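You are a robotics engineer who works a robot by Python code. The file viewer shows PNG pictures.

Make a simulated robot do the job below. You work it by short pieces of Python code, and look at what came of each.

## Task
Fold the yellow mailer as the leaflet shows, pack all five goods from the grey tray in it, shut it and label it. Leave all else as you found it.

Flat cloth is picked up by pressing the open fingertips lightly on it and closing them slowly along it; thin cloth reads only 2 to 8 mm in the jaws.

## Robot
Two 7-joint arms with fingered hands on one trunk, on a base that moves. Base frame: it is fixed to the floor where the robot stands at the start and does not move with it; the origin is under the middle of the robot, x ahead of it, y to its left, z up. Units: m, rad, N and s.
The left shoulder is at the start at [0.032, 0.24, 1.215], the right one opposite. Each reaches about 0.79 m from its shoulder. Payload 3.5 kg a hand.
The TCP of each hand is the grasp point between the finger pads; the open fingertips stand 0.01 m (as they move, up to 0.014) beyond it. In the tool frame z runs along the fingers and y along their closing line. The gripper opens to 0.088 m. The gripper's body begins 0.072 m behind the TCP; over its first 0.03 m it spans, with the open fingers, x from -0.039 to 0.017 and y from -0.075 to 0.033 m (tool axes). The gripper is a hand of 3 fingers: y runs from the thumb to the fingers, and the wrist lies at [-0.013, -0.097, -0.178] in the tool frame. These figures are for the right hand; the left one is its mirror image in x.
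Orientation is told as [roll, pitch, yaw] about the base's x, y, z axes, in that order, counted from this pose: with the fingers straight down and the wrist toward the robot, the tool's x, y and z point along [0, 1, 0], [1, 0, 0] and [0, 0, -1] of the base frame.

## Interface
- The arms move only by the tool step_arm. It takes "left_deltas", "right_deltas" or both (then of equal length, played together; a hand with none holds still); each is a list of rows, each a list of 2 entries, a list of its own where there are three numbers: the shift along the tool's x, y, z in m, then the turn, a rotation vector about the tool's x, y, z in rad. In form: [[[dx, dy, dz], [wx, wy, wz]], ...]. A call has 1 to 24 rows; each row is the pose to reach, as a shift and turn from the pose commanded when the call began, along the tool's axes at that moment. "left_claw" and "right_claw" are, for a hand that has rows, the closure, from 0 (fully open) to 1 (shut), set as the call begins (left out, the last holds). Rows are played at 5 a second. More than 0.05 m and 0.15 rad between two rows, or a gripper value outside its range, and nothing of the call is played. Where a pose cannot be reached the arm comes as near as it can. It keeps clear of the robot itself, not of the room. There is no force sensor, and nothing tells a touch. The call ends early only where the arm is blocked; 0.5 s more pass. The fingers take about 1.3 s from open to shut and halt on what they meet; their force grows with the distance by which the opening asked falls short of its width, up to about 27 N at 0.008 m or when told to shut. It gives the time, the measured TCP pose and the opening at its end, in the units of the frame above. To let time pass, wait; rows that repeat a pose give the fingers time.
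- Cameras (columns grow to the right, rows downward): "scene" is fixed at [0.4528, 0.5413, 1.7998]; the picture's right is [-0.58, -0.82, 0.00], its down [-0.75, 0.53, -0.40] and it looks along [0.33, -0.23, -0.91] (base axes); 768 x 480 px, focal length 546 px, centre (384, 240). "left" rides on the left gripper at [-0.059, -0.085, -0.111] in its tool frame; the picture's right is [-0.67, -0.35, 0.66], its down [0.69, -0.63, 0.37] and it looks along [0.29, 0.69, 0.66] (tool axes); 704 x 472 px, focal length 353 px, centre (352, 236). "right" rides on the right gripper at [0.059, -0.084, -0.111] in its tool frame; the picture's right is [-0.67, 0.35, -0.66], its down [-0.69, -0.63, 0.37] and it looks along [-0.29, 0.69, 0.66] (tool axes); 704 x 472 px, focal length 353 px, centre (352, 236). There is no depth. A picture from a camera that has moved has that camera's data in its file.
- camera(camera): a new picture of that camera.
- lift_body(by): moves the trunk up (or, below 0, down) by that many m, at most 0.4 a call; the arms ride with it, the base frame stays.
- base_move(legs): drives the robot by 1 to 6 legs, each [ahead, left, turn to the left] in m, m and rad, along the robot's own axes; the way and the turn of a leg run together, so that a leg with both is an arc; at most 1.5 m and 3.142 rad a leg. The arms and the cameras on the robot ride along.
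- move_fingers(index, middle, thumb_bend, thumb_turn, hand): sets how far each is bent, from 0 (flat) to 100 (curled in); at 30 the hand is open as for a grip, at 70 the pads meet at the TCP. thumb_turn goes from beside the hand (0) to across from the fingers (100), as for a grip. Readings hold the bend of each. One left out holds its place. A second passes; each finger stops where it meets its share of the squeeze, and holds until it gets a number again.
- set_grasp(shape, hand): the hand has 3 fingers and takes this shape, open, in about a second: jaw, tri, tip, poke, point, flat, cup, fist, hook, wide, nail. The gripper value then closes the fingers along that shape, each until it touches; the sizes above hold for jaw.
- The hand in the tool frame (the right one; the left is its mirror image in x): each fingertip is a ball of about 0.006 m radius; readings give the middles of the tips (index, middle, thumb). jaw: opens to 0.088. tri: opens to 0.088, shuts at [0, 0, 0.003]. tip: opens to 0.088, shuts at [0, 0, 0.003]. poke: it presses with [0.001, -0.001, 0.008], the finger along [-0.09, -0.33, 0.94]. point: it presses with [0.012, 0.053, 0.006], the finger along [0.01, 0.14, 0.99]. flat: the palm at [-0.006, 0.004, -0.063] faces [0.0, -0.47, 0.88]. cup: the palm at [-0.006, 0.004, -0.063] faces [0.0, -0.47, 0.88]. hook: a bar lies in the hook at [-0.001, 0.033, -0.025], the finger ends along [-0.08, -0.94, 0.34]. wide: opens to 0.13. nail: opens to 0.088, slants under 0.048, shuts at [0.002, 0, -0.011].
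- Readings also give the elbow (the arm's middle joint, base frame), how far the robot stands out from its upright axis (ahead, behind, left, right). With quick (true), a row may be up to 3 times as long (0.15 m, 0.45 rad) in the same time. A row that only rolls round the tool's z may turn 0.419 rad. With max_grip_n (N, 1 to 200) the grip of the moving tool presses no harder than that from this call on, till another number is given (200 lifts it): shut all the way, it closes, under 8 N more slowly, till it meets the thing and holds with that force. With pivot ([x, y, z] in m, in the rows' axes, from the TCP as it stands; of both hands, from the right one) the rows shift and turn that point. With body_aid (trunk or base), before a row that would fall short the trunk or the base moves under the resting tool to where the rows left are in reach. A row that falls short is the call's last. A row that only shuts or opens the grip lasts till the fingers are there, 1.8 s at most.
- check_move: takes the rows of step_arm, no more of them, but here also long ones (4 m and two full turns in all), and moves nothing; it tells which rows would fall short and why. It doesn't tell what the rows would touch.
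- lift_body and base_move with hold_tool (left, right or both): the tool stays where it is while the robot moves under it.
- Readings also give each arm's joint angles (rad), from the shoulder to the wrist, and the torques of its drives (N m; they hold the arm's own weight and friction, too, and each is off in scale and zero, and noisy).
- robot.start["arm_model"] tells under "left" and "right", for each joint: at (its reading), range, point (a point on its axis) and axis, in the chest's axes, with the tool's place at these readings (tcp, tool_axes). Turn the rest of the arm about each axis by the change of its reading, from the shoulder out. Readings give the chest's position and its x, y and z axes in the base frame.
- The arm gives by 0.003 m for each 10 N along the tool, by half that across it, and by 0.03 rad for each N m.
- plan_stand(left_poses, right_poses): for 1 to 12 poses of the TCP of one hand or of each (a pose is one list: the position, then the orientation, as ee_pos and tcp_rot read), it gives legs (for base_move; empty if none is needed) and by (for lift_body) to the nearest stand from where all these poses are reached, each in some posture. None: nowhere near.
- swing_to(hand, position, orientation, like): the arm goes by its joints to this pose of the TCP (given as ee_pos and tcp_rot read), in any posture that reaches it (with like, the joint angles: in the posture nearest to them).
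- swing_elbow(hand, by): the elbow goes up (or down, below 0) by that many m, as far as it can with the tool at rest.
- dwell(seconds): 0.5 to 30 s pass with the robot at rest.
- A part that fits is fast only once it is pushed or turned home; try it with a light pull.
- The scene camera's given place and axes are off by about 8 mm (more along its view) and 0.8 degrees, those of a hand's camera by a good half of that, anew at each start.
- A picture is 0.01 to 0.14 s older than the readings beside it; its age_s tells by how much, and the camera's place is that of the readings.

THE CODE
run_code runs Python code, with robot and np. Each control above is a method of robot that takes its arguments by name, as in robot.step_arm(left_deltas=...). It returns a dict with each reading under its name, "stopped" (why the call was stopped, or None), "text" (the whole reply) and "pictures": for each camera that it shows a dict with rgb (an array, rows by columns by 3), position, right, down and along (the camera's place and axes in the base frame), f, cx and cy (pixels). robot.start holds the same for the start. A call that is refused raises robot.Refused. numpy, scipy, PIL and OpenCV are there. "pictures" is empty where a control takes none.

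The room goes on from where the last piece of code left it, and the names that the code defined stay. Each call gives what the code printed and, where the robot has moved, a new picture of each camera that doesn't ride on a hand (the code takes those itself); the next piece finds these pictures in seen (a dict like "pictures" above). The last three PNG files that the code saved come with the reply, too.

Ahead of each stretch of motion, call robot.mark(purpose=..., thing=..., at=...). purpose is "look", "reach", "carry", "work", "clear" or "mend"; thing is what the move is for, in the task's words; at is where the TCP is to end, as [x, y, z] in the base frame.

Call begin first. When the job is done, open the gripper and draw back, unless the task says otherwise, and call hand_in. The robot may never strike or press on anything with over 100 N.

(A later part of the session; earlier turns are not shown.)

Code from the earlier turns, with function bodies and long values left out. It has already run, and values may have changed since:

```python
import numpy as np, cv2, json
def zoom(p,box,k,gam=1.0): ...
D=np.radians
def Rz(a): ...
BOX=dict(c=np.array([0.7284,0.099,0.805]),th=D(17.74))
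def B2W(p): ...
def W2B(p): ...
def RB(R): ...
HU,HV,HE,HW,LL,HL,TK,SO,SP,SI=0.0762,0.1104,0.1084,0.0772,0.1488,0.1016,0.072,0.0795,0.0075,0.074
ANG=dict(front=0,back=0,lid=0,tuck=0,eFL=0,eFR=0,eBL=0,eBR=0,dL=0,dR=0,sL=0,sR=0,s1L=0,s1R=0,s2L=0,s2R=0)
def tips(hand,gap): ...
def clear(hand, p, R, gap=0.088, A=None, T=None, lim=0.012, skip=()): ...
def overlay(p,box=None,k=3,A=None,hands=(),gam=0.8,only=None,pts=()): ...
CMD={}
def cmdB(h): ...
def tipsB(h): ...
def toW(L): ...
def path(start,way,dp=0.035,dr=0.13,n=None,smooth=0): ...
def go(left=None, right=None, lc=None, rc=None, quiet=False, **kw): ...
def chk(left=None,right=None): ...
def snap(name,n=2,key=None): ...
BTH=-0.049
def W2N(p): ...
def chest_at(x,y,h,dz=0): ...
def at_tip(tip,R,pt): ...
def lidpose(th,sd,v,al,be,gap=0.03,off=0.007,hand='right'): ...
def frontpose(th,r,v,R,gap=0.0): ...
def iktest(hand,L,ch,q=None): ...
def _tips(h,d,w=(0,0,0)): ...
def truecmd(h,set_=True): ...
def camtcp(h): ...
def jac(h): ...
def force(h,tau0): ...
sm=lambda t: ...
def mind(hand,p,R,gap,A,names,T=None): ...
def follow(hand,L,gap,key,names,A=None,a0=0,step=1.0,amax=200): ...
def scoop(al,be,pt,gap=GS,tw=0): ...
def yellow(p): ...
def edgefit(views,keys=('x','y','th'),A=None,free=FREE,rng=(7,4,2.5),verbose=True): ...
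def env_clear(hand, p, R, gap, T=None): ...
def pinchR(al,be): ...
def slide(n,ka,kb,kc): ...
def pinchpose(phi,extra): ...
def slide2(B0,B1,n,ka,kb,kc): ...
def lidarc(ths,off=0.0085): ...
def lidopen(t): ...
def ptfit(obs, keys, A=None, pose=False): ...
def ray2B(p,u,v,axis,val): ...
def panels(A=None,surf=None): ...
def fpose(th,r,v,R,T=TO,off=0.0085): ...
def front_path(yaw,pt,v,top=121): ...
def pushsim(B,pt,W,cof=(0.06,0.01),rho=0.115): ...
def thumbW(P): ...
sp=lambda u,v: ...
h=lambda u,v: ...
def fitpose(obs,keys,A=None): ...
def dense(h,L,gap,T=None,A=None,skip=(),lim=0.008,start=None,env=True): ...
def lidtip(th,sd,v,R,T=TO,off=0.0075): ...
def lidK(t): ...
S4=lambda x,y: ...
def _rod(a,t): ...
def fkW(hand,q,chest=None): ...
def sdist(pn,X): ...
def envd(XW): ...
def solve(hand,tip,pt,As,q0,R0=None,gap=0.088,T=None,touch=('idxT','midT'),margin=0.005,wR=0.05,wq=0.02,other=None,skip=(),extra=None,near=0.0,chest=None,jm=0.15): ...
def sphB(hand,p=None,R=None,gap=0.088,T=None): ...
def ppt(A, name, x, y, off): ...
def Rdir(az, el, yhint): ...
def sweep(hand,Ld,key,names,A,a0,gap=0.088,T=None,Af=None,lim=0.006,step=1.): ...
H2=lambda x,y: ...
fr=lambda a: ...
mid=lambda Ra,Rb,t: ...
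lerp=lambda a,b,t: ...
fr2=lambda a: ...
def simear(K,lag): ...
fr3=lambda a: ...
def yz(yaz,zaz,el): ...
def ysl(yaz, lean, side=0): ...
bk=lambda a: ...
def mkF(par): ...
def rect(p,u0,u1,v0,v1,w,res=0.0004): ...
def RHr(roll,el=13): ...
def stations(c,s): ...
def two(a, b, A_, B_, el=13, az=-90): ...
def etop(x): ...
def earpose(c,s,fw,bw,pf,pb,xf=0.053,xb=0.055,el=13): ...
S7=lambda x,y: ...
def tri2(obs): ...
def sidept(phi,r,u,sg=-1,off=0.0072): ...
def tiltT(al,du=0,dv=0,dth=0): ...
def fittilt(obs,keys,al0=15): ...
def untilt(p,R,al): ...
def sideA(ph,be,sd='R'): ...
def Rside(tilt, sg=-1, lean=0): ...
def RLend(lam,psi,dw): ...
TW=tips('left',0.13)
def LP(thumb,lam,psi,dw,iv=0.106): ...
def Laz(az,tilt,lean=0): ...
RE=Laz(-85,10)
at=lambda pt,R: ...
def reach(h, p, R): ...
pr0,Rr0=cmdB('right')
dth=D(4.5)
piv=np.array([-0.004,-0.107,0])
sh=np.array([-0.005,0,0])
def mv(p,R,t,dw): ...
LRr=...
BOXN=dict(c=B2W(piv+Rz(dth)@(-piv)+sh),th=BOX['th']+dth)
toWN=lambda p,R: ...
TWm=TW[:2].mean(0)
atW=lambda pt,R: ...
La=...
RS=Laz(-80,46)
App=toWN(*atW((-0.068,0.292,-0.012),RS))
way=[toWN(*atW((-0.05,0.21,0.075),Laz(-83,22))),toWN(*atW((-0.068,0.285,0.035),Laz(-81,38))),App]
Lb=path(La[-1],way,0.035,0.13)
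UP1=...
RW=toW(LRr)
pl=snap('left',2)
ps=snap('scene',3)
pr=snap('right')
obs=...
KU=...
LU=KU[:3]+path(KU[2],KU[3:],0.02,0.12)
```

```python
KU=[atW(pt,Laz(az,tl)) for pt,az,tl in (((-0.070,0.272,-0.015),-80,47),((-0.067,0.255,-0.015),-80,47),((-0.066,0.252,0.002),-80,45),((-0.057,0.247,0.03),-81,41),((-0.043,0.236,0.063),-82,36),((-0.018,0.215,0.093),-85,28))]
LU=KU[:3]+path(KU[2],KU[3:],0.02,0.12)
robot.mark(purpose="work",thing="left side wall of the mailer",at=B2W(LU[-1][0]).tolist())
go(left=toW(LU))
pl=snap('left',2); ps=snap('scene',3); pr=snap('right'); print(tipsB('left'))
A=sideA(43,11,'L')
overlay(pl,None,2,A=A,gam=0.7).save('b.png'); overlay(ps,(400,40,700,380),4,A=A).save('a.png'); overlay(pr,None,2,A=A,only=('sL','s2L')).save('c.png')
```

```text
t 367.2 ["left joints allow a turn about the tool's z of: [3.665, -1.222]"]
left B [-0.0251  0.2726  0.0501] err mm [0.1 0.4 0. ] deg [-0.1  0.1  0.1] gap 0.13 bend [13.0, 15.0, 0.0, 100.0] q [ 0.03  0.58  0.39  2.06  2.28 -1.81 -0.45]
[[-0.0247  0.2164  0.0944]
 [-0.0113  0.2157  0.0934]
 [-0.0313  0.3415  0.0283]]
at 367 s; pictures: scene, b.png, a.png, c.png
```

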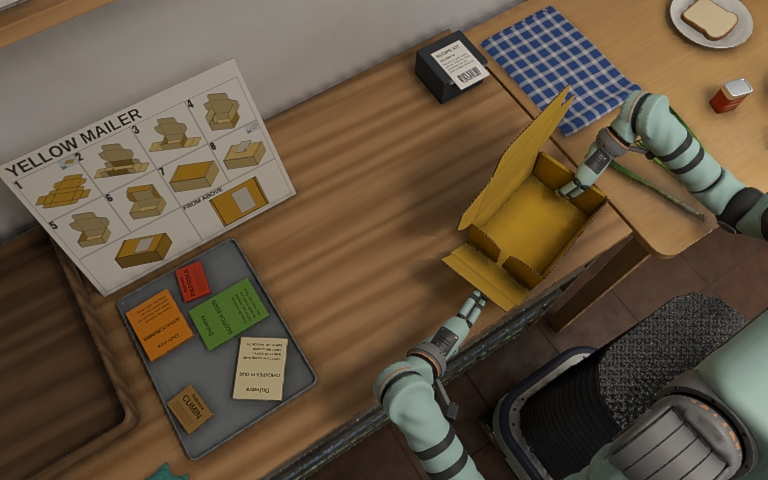

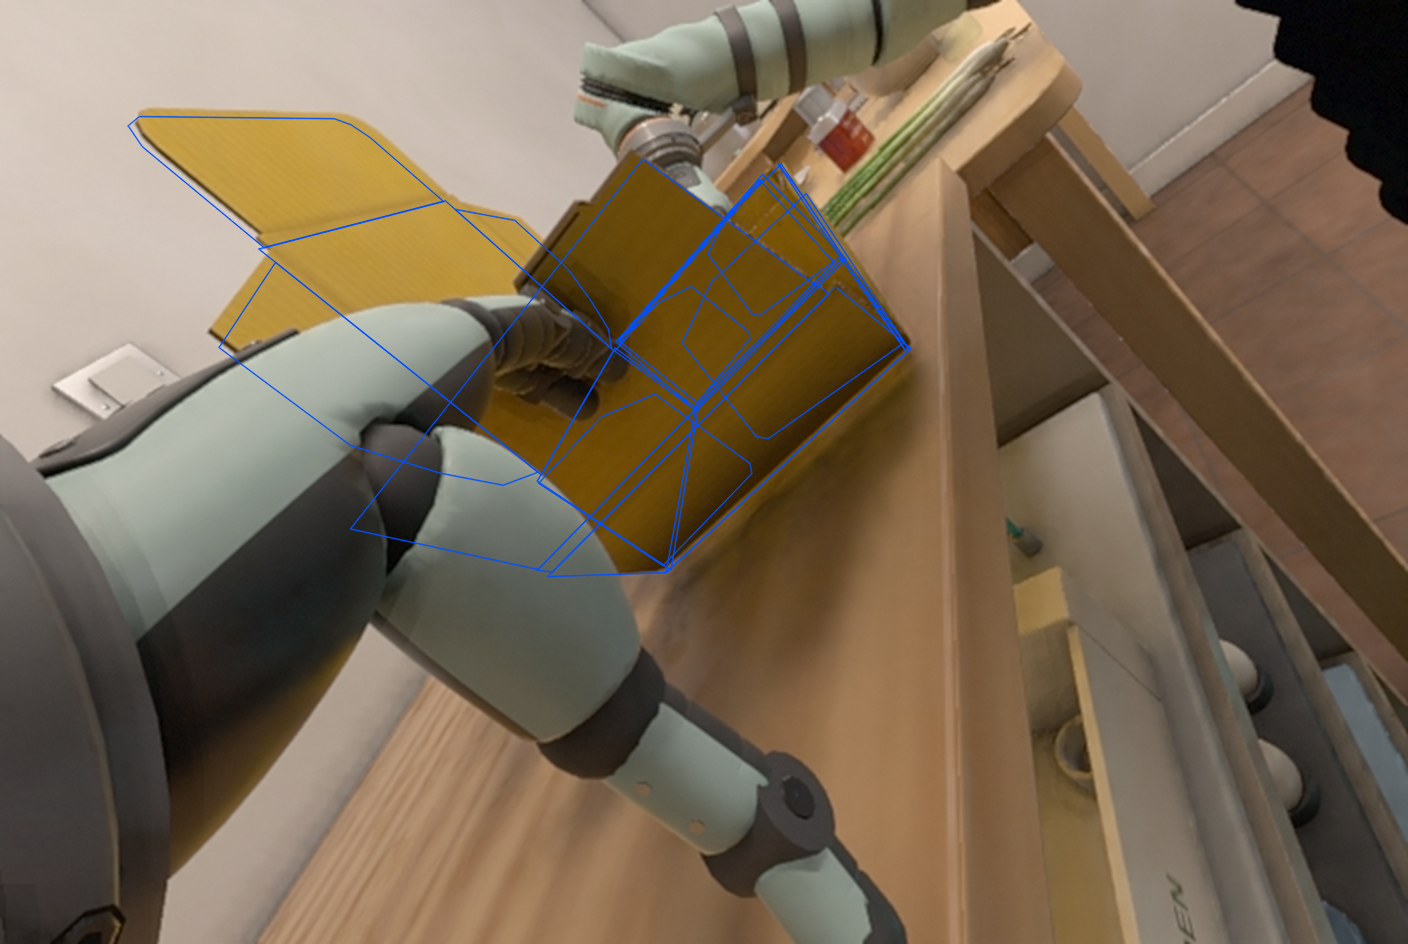

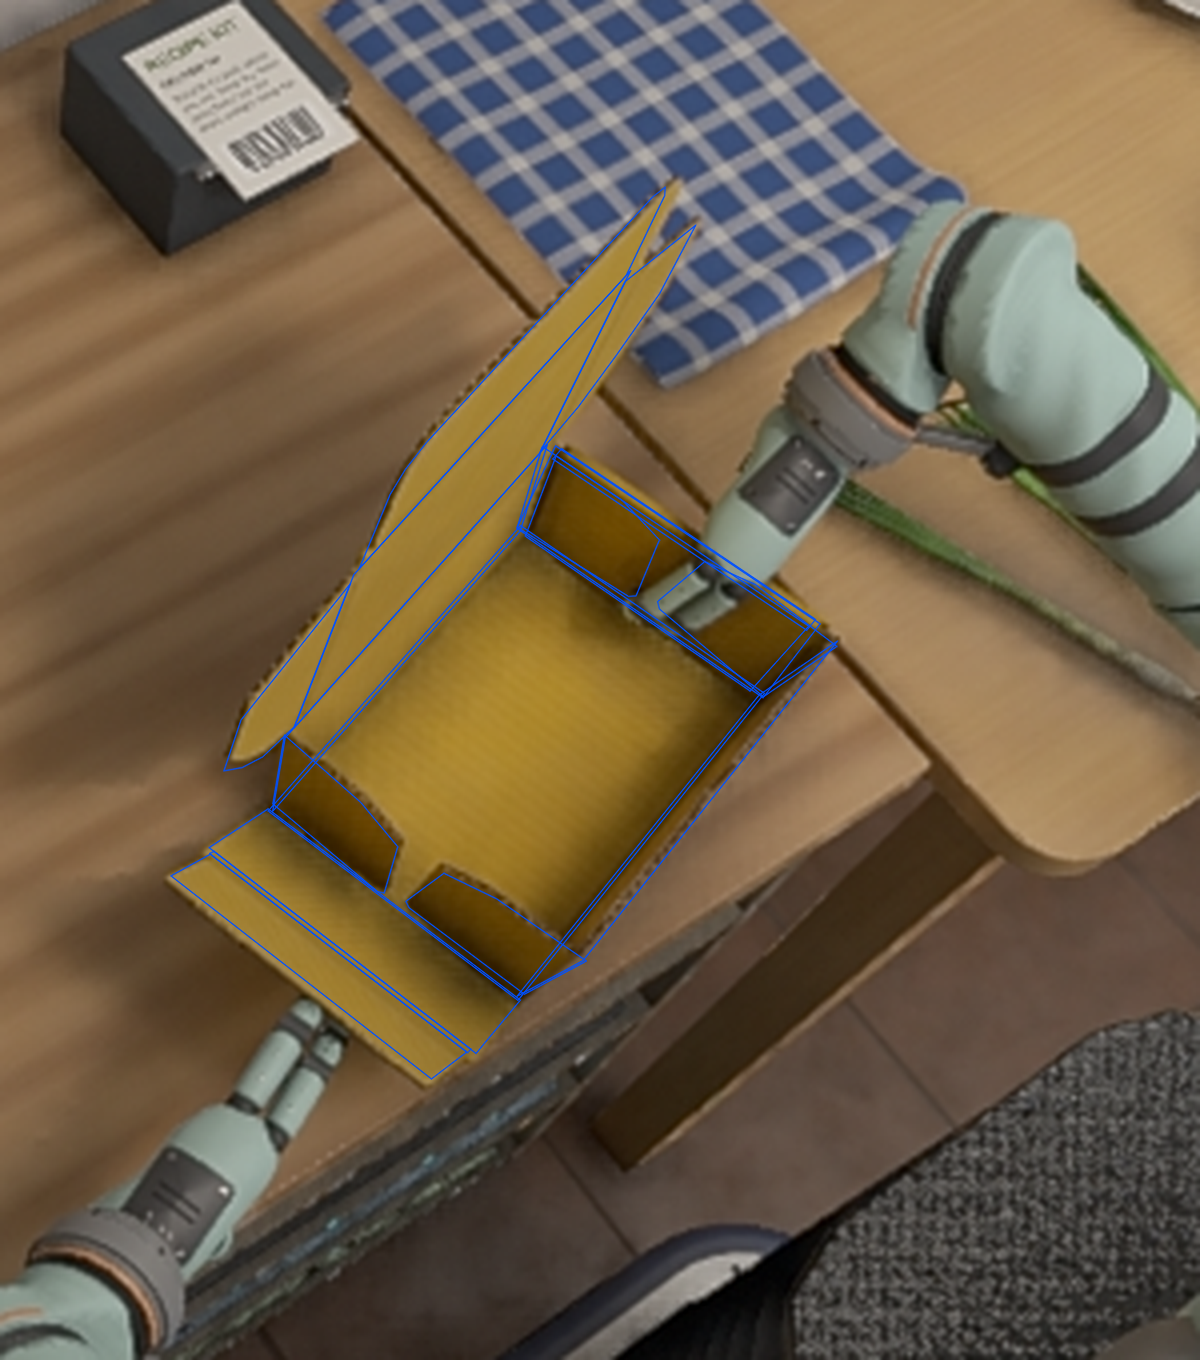

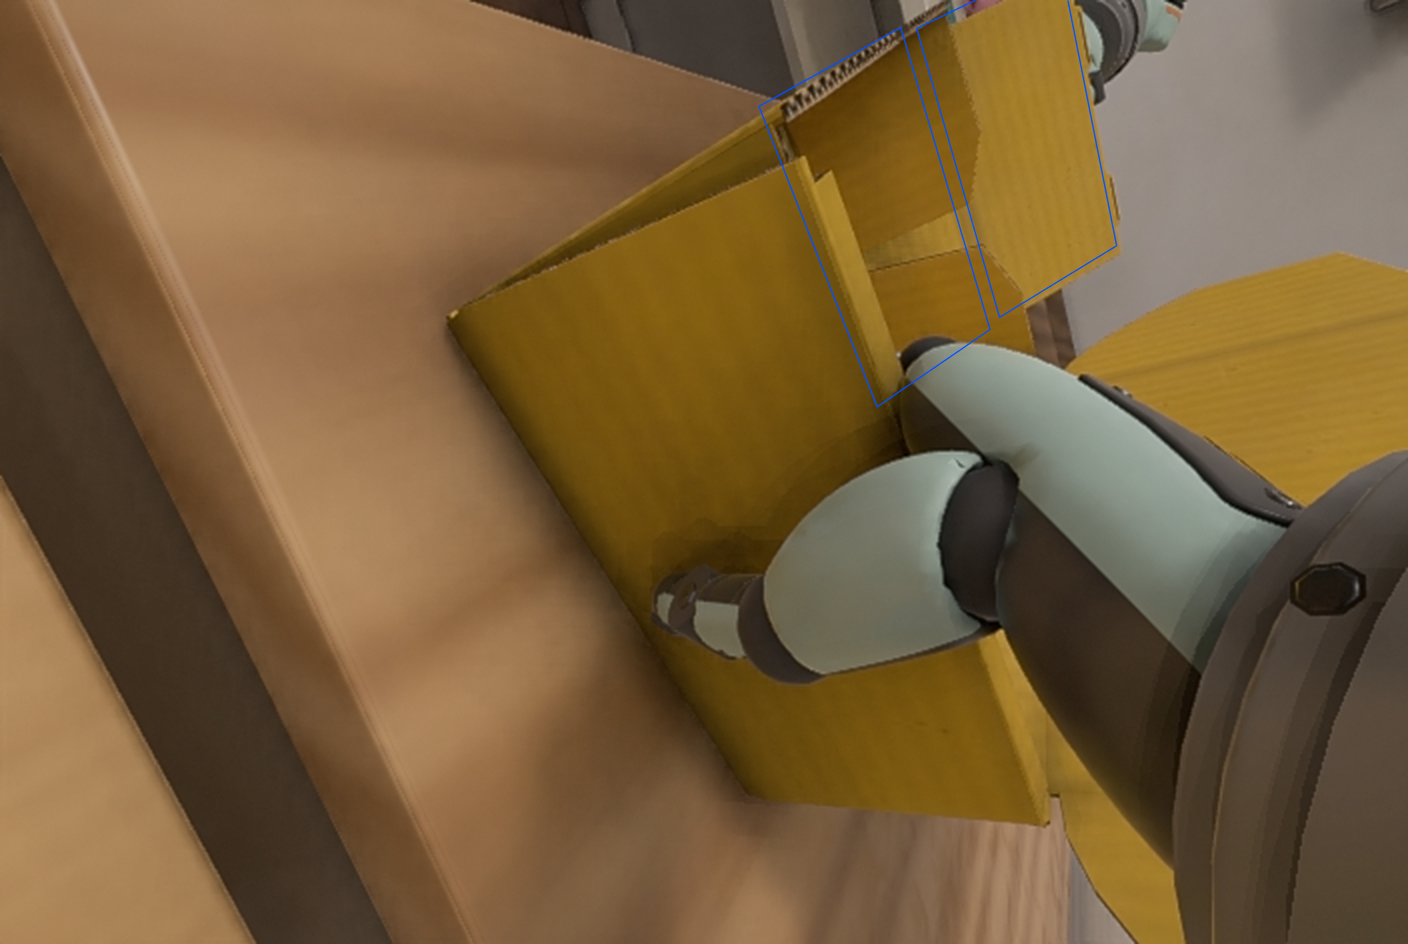

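```python
TM2=tips('left',0.056)[:2].mean(0); at2=lambda pt,R:(np.array(pt)-R@TM2,R)
pc,Rc=cmdB('left')
K=[at2((-0.006,0.166,0.119),Laz(-88,26))]+[at2((u,v,w),Laz(-90,tl)) for u,v,w,tl in ((-0.003,0.134,0.132,26),(-0.001,0.106,0.135,24),(0,0.091,0.131,22),(0,0.079,0.124,19),(0,0.069,0.112,17),(0,0.0655,0.102,15))]
LU=path((pc,Rc),K[:1],n=5)+path(K[0],K[1:],0.014,0.1)
print(len(LU),chk(left=toW(LU))[:30])
robot.mark(purpose="work",thing="left side wall of the mailer",at=B2W(LU[-1][0]).tolist())
go(left=toW(LU),lc=1-0.056/0.13)
pl=snap('left',2); ps=snap('scene',3); pr=snap('right'); print(tipsB('left'))
A=dict(sideA(89,74,'L'),eFL=90,eBL=90)
overlay(pl,None,2,A=A,gam=0.7,only=('sL','s2L','s1L','front','back')).save('b.png'); overlay(ps,(400,40,700,380),4,A=A).save('a.png'); zoom(pr,(352,0,704,236),4,0.7).save('c.png')
```

```text
14 every row is in reach
left fin
t 370.5 ["left joints allow a turn about the tool's z of: [4.363, -1.571]"]
left B [-0.001   0.1006  0.0998] err mm [0.9 1.8 3.7] deg [-0.2 -0.1 -0.2] gap 0.0558 bend [44.0, 43.0, 46.0, 99.0] q [ 0.56  0.59 -0.13  2.12  1.86 -1.76  0.08]
[[-0.0054  0.0656  0.1065]
 [ 0.0071  0.0658  0.1054]
 [-0.0009  0.1332  0.089 ]]
at 371 s; pictures: scene, b.png, a.png, c.png
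```

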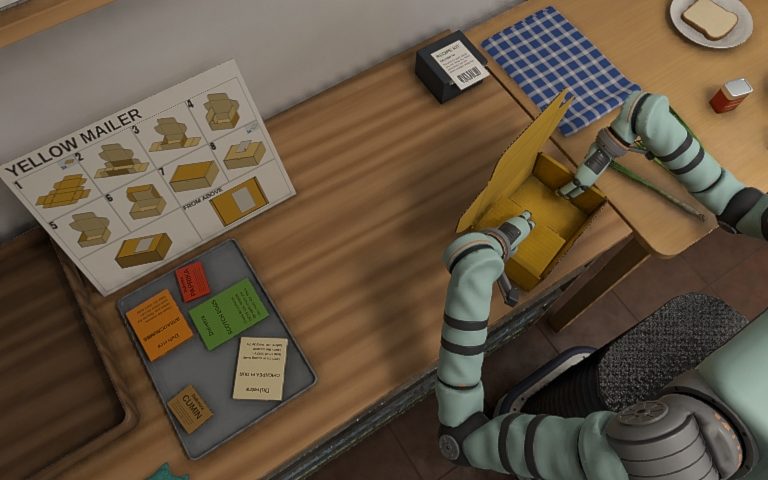

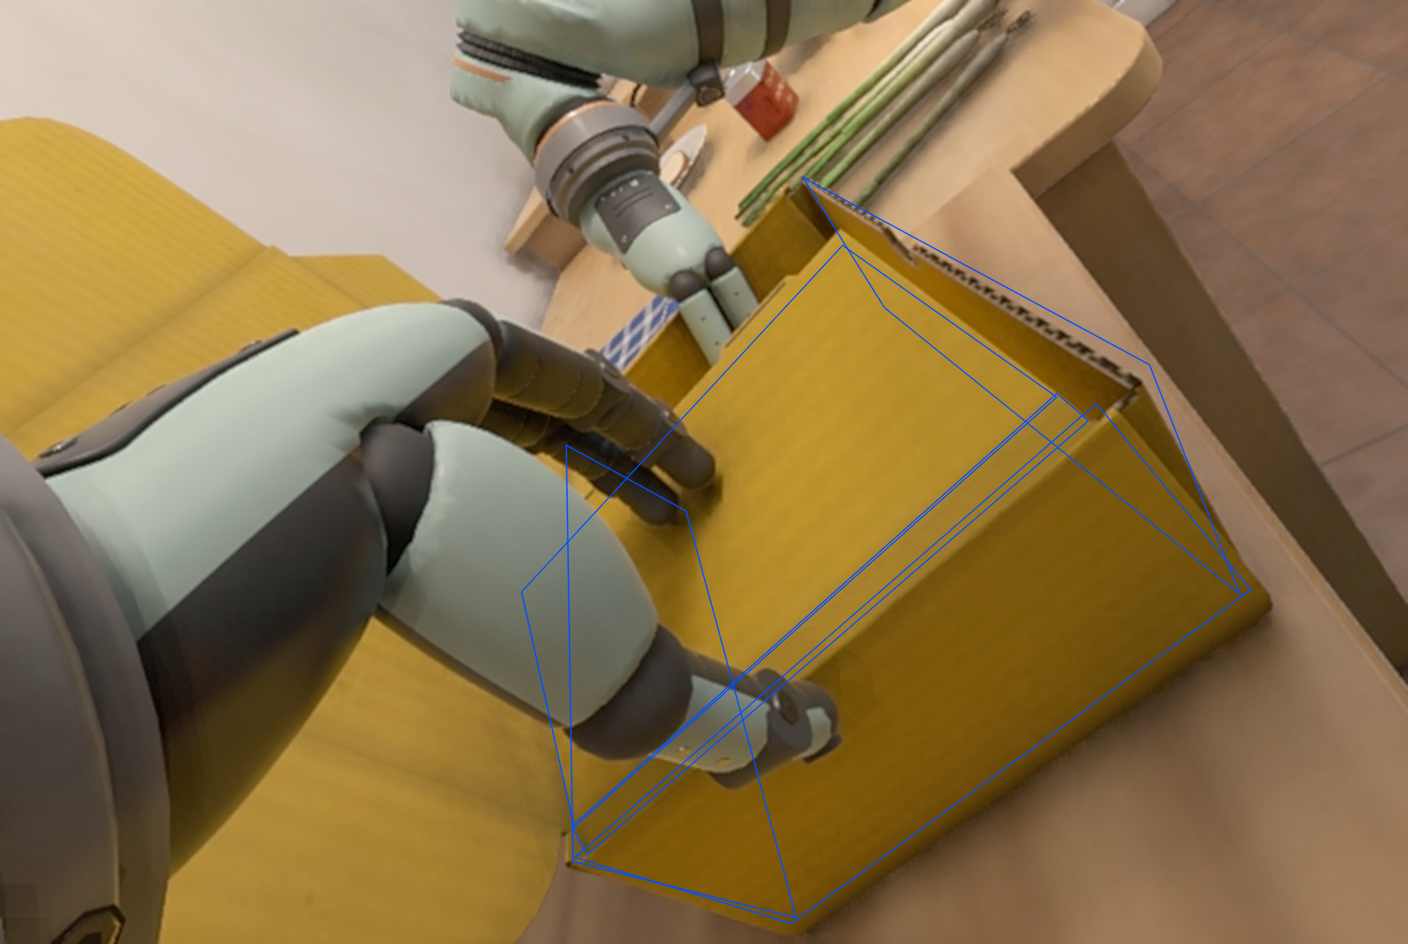

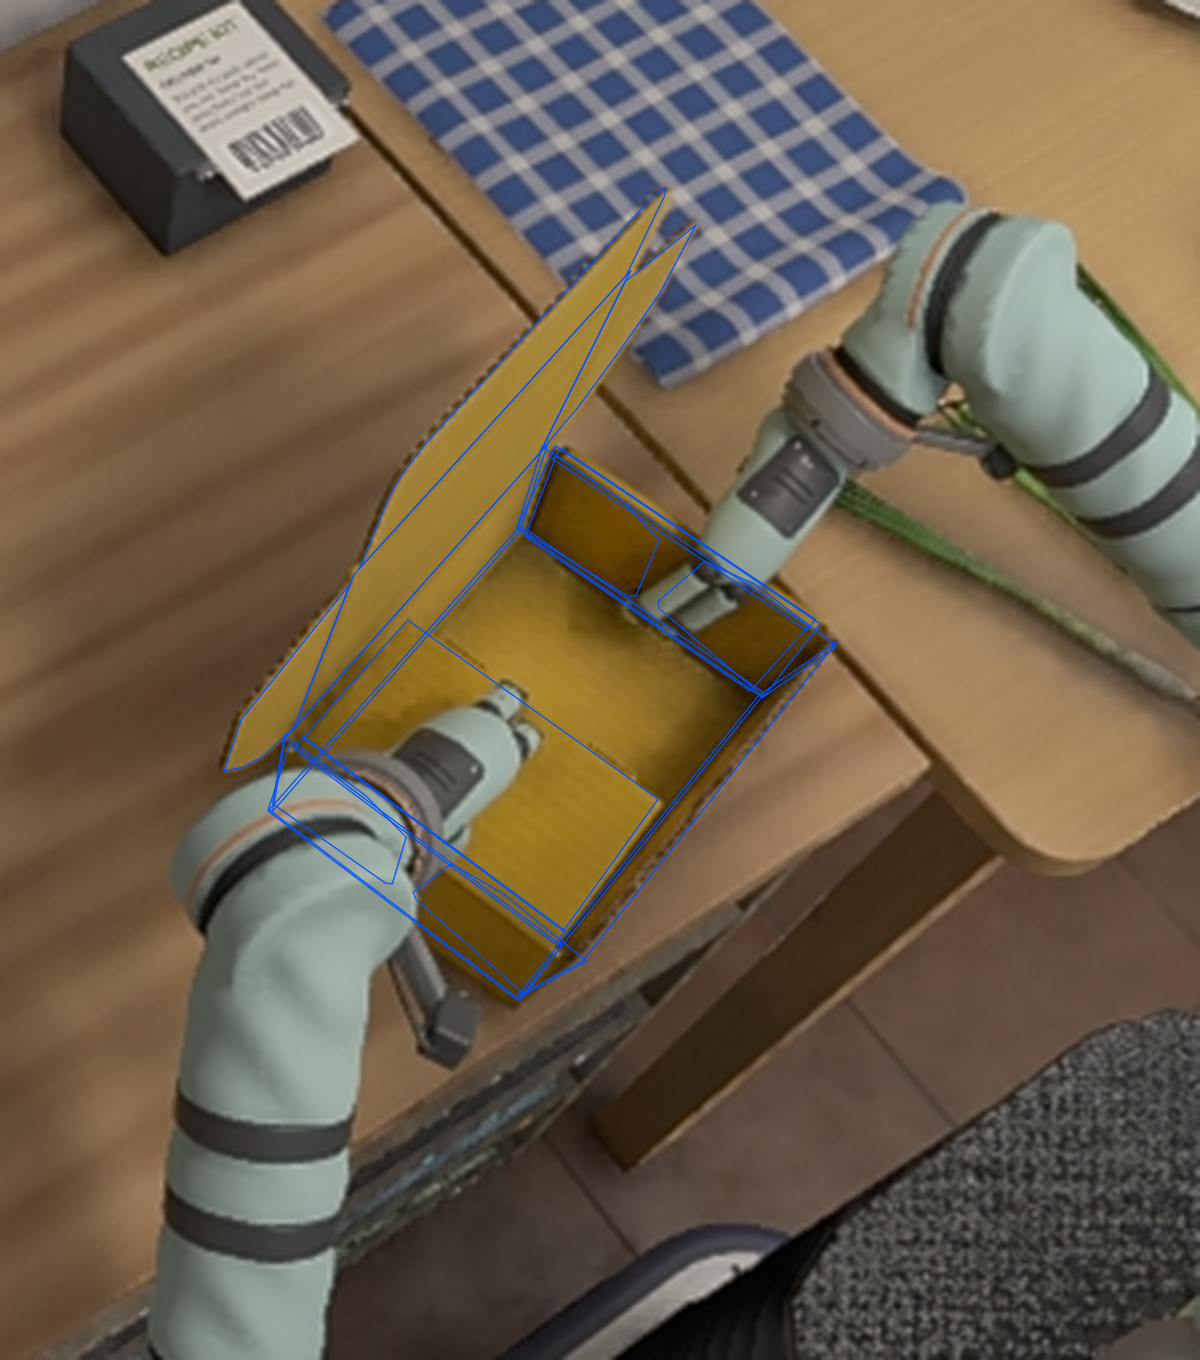

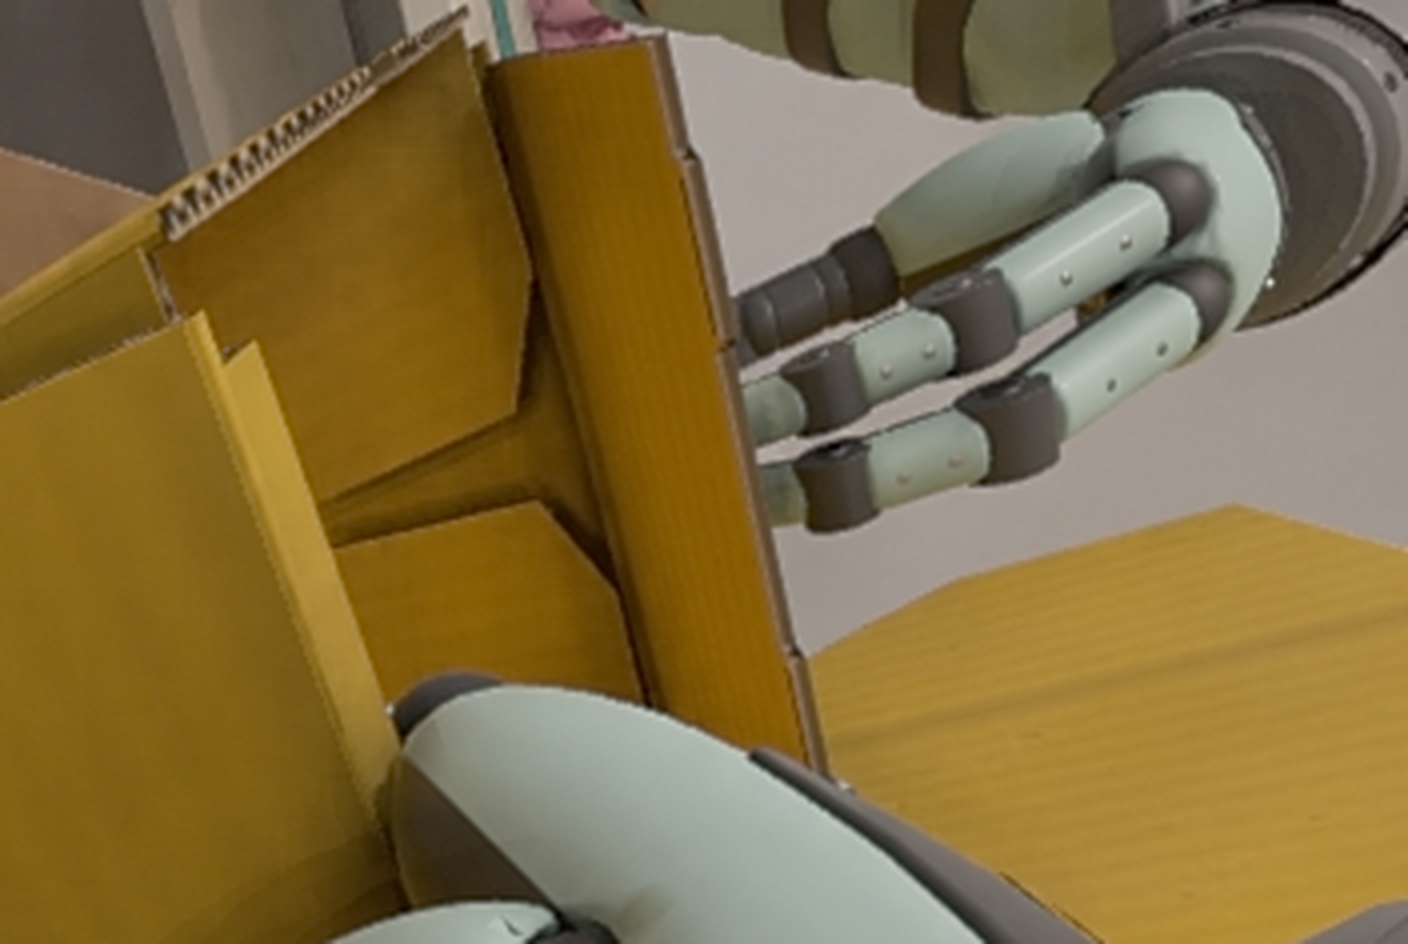

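```python
ANG.update(front=82.5,eFL=90,eBL=90); ANG.update(sideA(89,74,'L'))
LU=[at2((0,v,w),Laz(-90,tl)) for v,w,tl in ((0.0635,0.093,14),(0.062,0.084,13),(0.0615,0.075,12),(0.063,0.066,10))]
robot.mark(purpose="work",thing="left inner wall of the mailer",at=B2W(LU[-1][0]).tolist())
go(left=toW(LU))
pl=snap('left',2); ps=snap('scene',3); pr=snap('right'); print(tipsB('left'))
A=dict(sideA(89,118,'L'))
overlay(pl,None,2,A=A,gam=0.7,only=('sL','s2L','s1L','front','back')).save('b.png'); overlay(ps,(400,40,700,380),4,A=A).save('a.png'); zoom(pr,(352,0,704,236),4,0.7).save('c.png')
```

```text
t 371.8 ["left joints allow a turn about the tool's z of: [4.189, -1.92]"]
left B [-0.0018  0.0985  0.0646] err mm [0.1 1.5 1.5] deg [-0.3 -0.2  0.2] gap 0.0548 bend [44.0, 44.0, 46.0, 99.0] q [ 0.55  0.57 -0.21  2.09  1.77 -1.77  0.06]
[[-0.0073  0.0642  0.0677]
 [ 0.0068  0.0638  0.0682]
 [-0.002   0.1319  0.0566]]
at 372 s; pictures: scene, b.png, a.png, c.png
```

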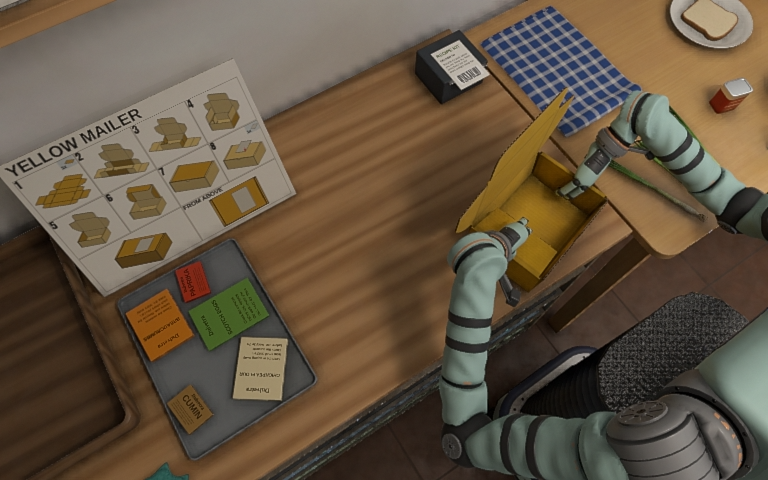

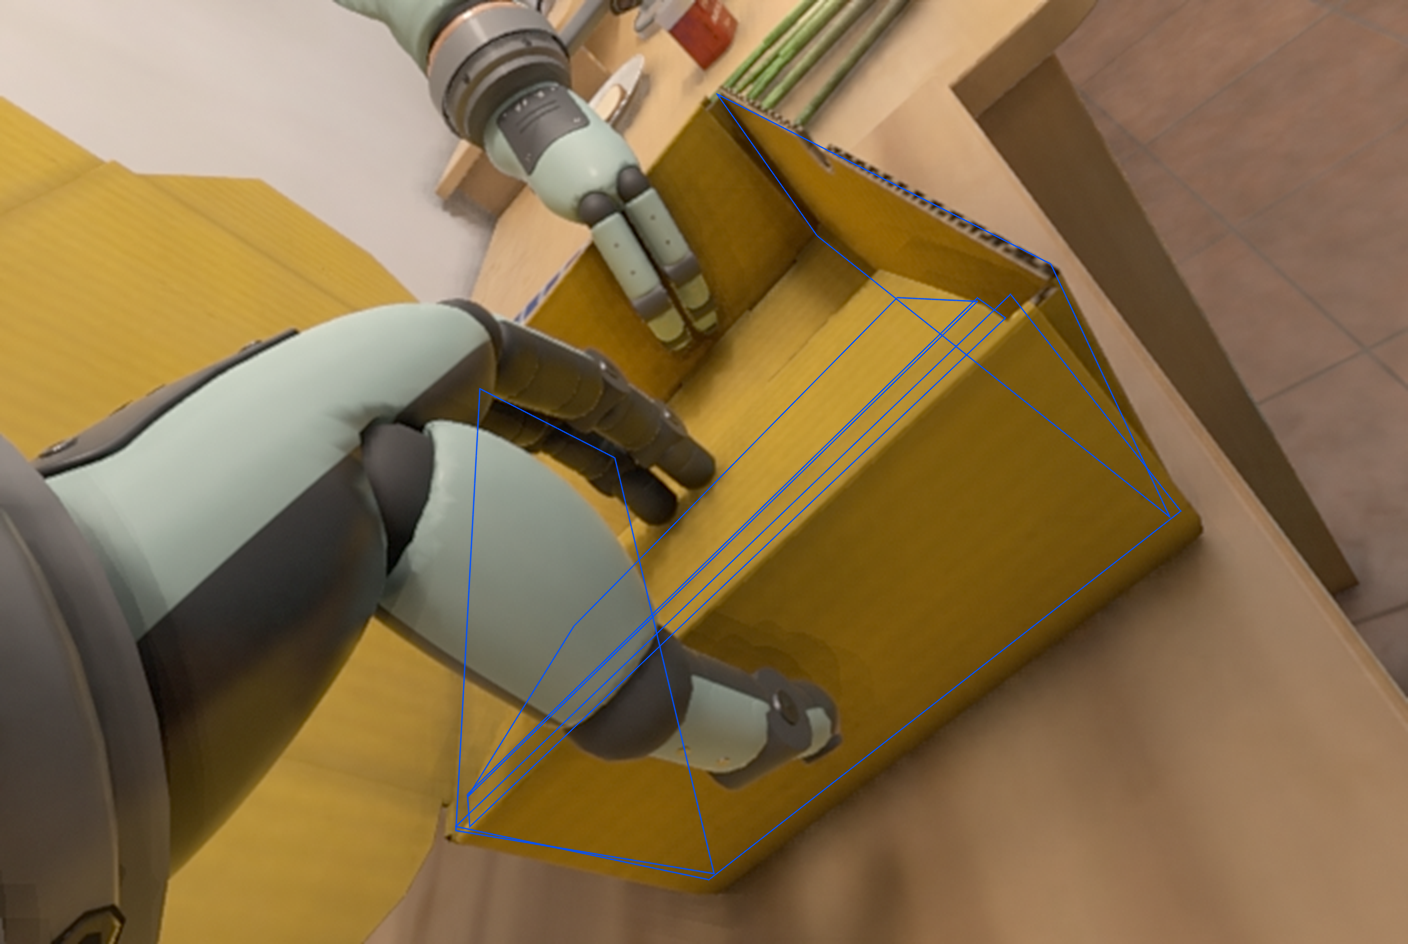

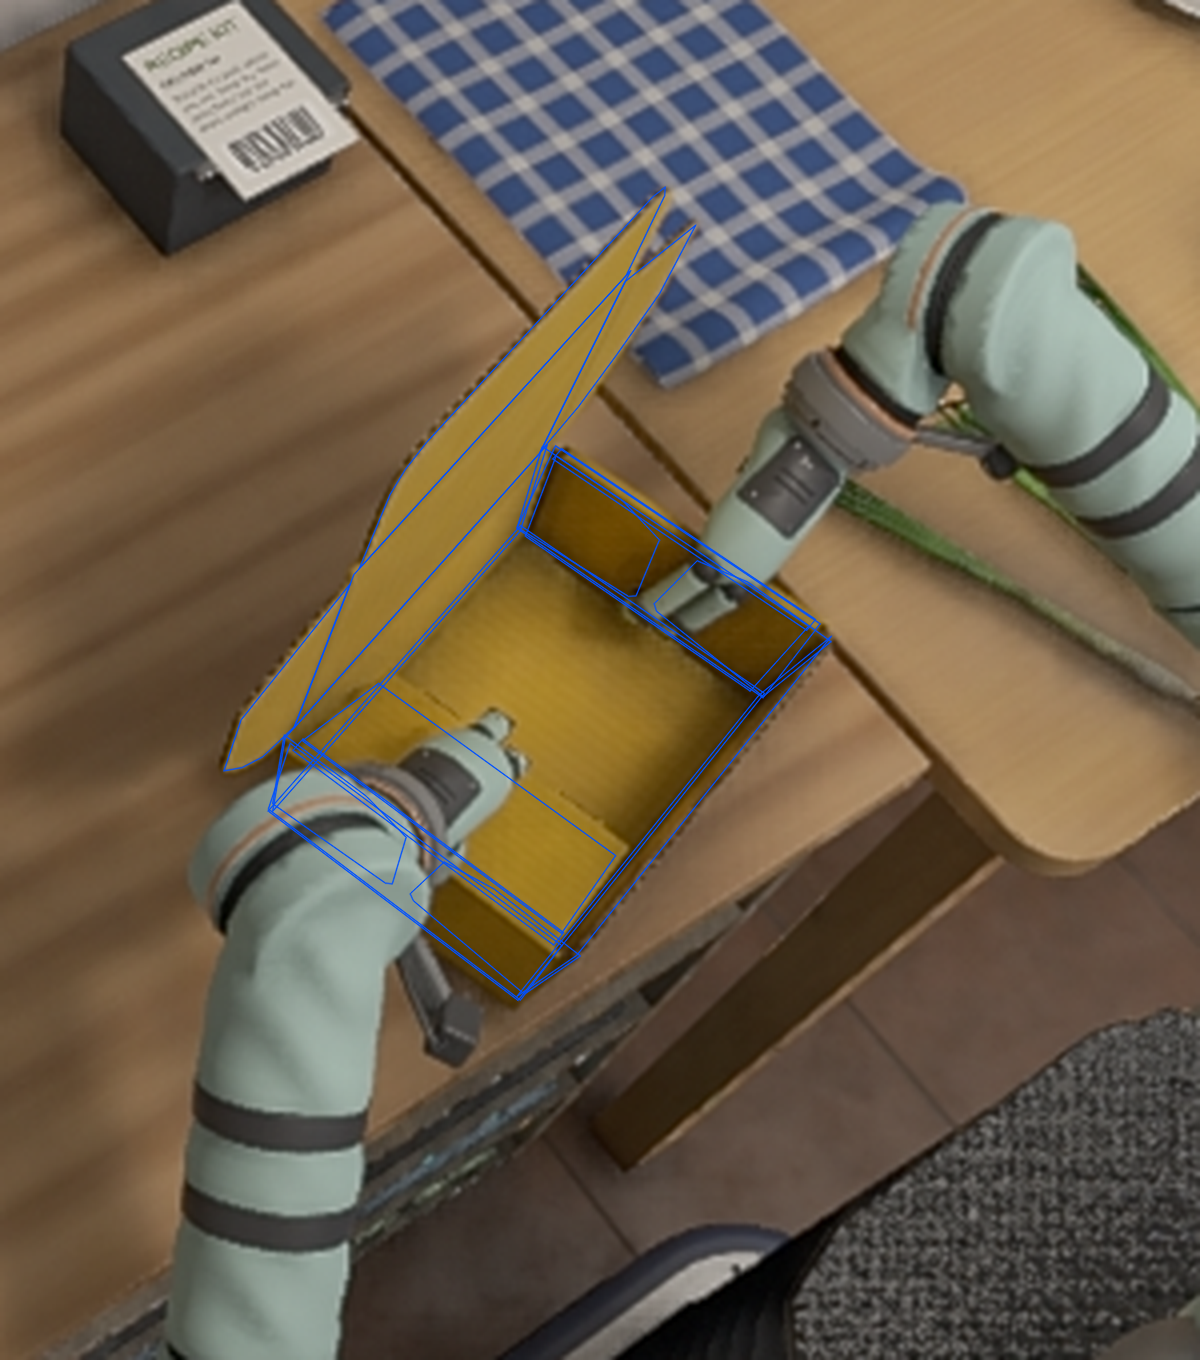

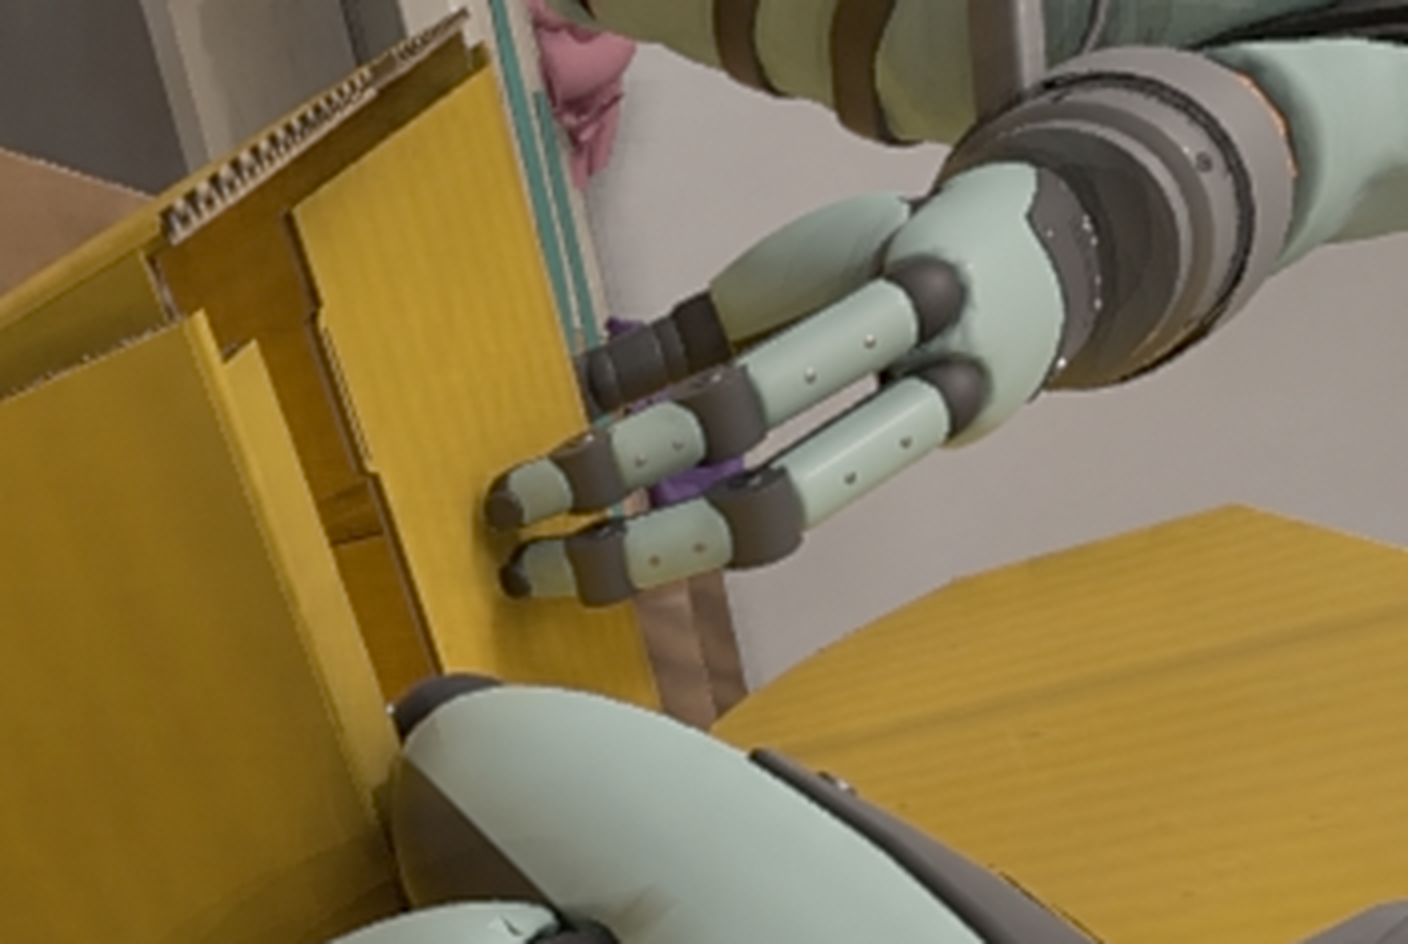

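```python
LU=[(np.array([u,v,w]),Rside(tl,1,ln)) for u,v,w,tl,ln in ((-0.001,0.102,0.056,8,3),(0.001,0.107,0.049,6,8),(0.004,0.112,0.043,4,13),(0.006,0.1155,0.038,2,18),(0.006,0.1175,0.035,2,18),(0.006,0.1175,0.034,2,18),(0.006,0.1175,0.033,2,18),(0.006,0.1175,0.032,2,18))]
print(chk(left=toW(LU))[:30])
robot.mark(purpose="work",thing="left inner wall of the mailer",at=B2W(LU[-1][0]).tolist())
go(left=toW(LU),lc=1.0,max_grip_n=16)
ANG.update(sL=90,s1L=85,s2L=95)
pl=snap('left',2); ps=snap('scene',3); pr=snap('right'); print(tipsB('left'))
zoom(pl,(0,0,704,472),2,0.7).save('b.png'); overlay(ps,(400,40,700,380),4).save('a.png'); zoom(pr,(352,0,704,236),4,0.7).save('c.png')
```

```text
every row is in reach
left fin
t 373.9 ["left joints allow a turn about the tool's z of: [4.538, -1.396]"]
left B [0.0052 0.1187 0.033 ] err mm [-1.  1.  1.] deg [-0.4  0.1 -0. ] gap 0.0443 bend [44.0, 44.0, 53.0, 100.0] q [ 0.42  0.52 -0.23  2.22  1.4  -1.78 -0.09]
[[0.0002 0.0842 0.0304]
 [0.0154 0.0832 0.0342]
 [0.0068 0.1367 0.031 ]]
at 374 s; pictures: scene, b.png, a.png, c.png
```

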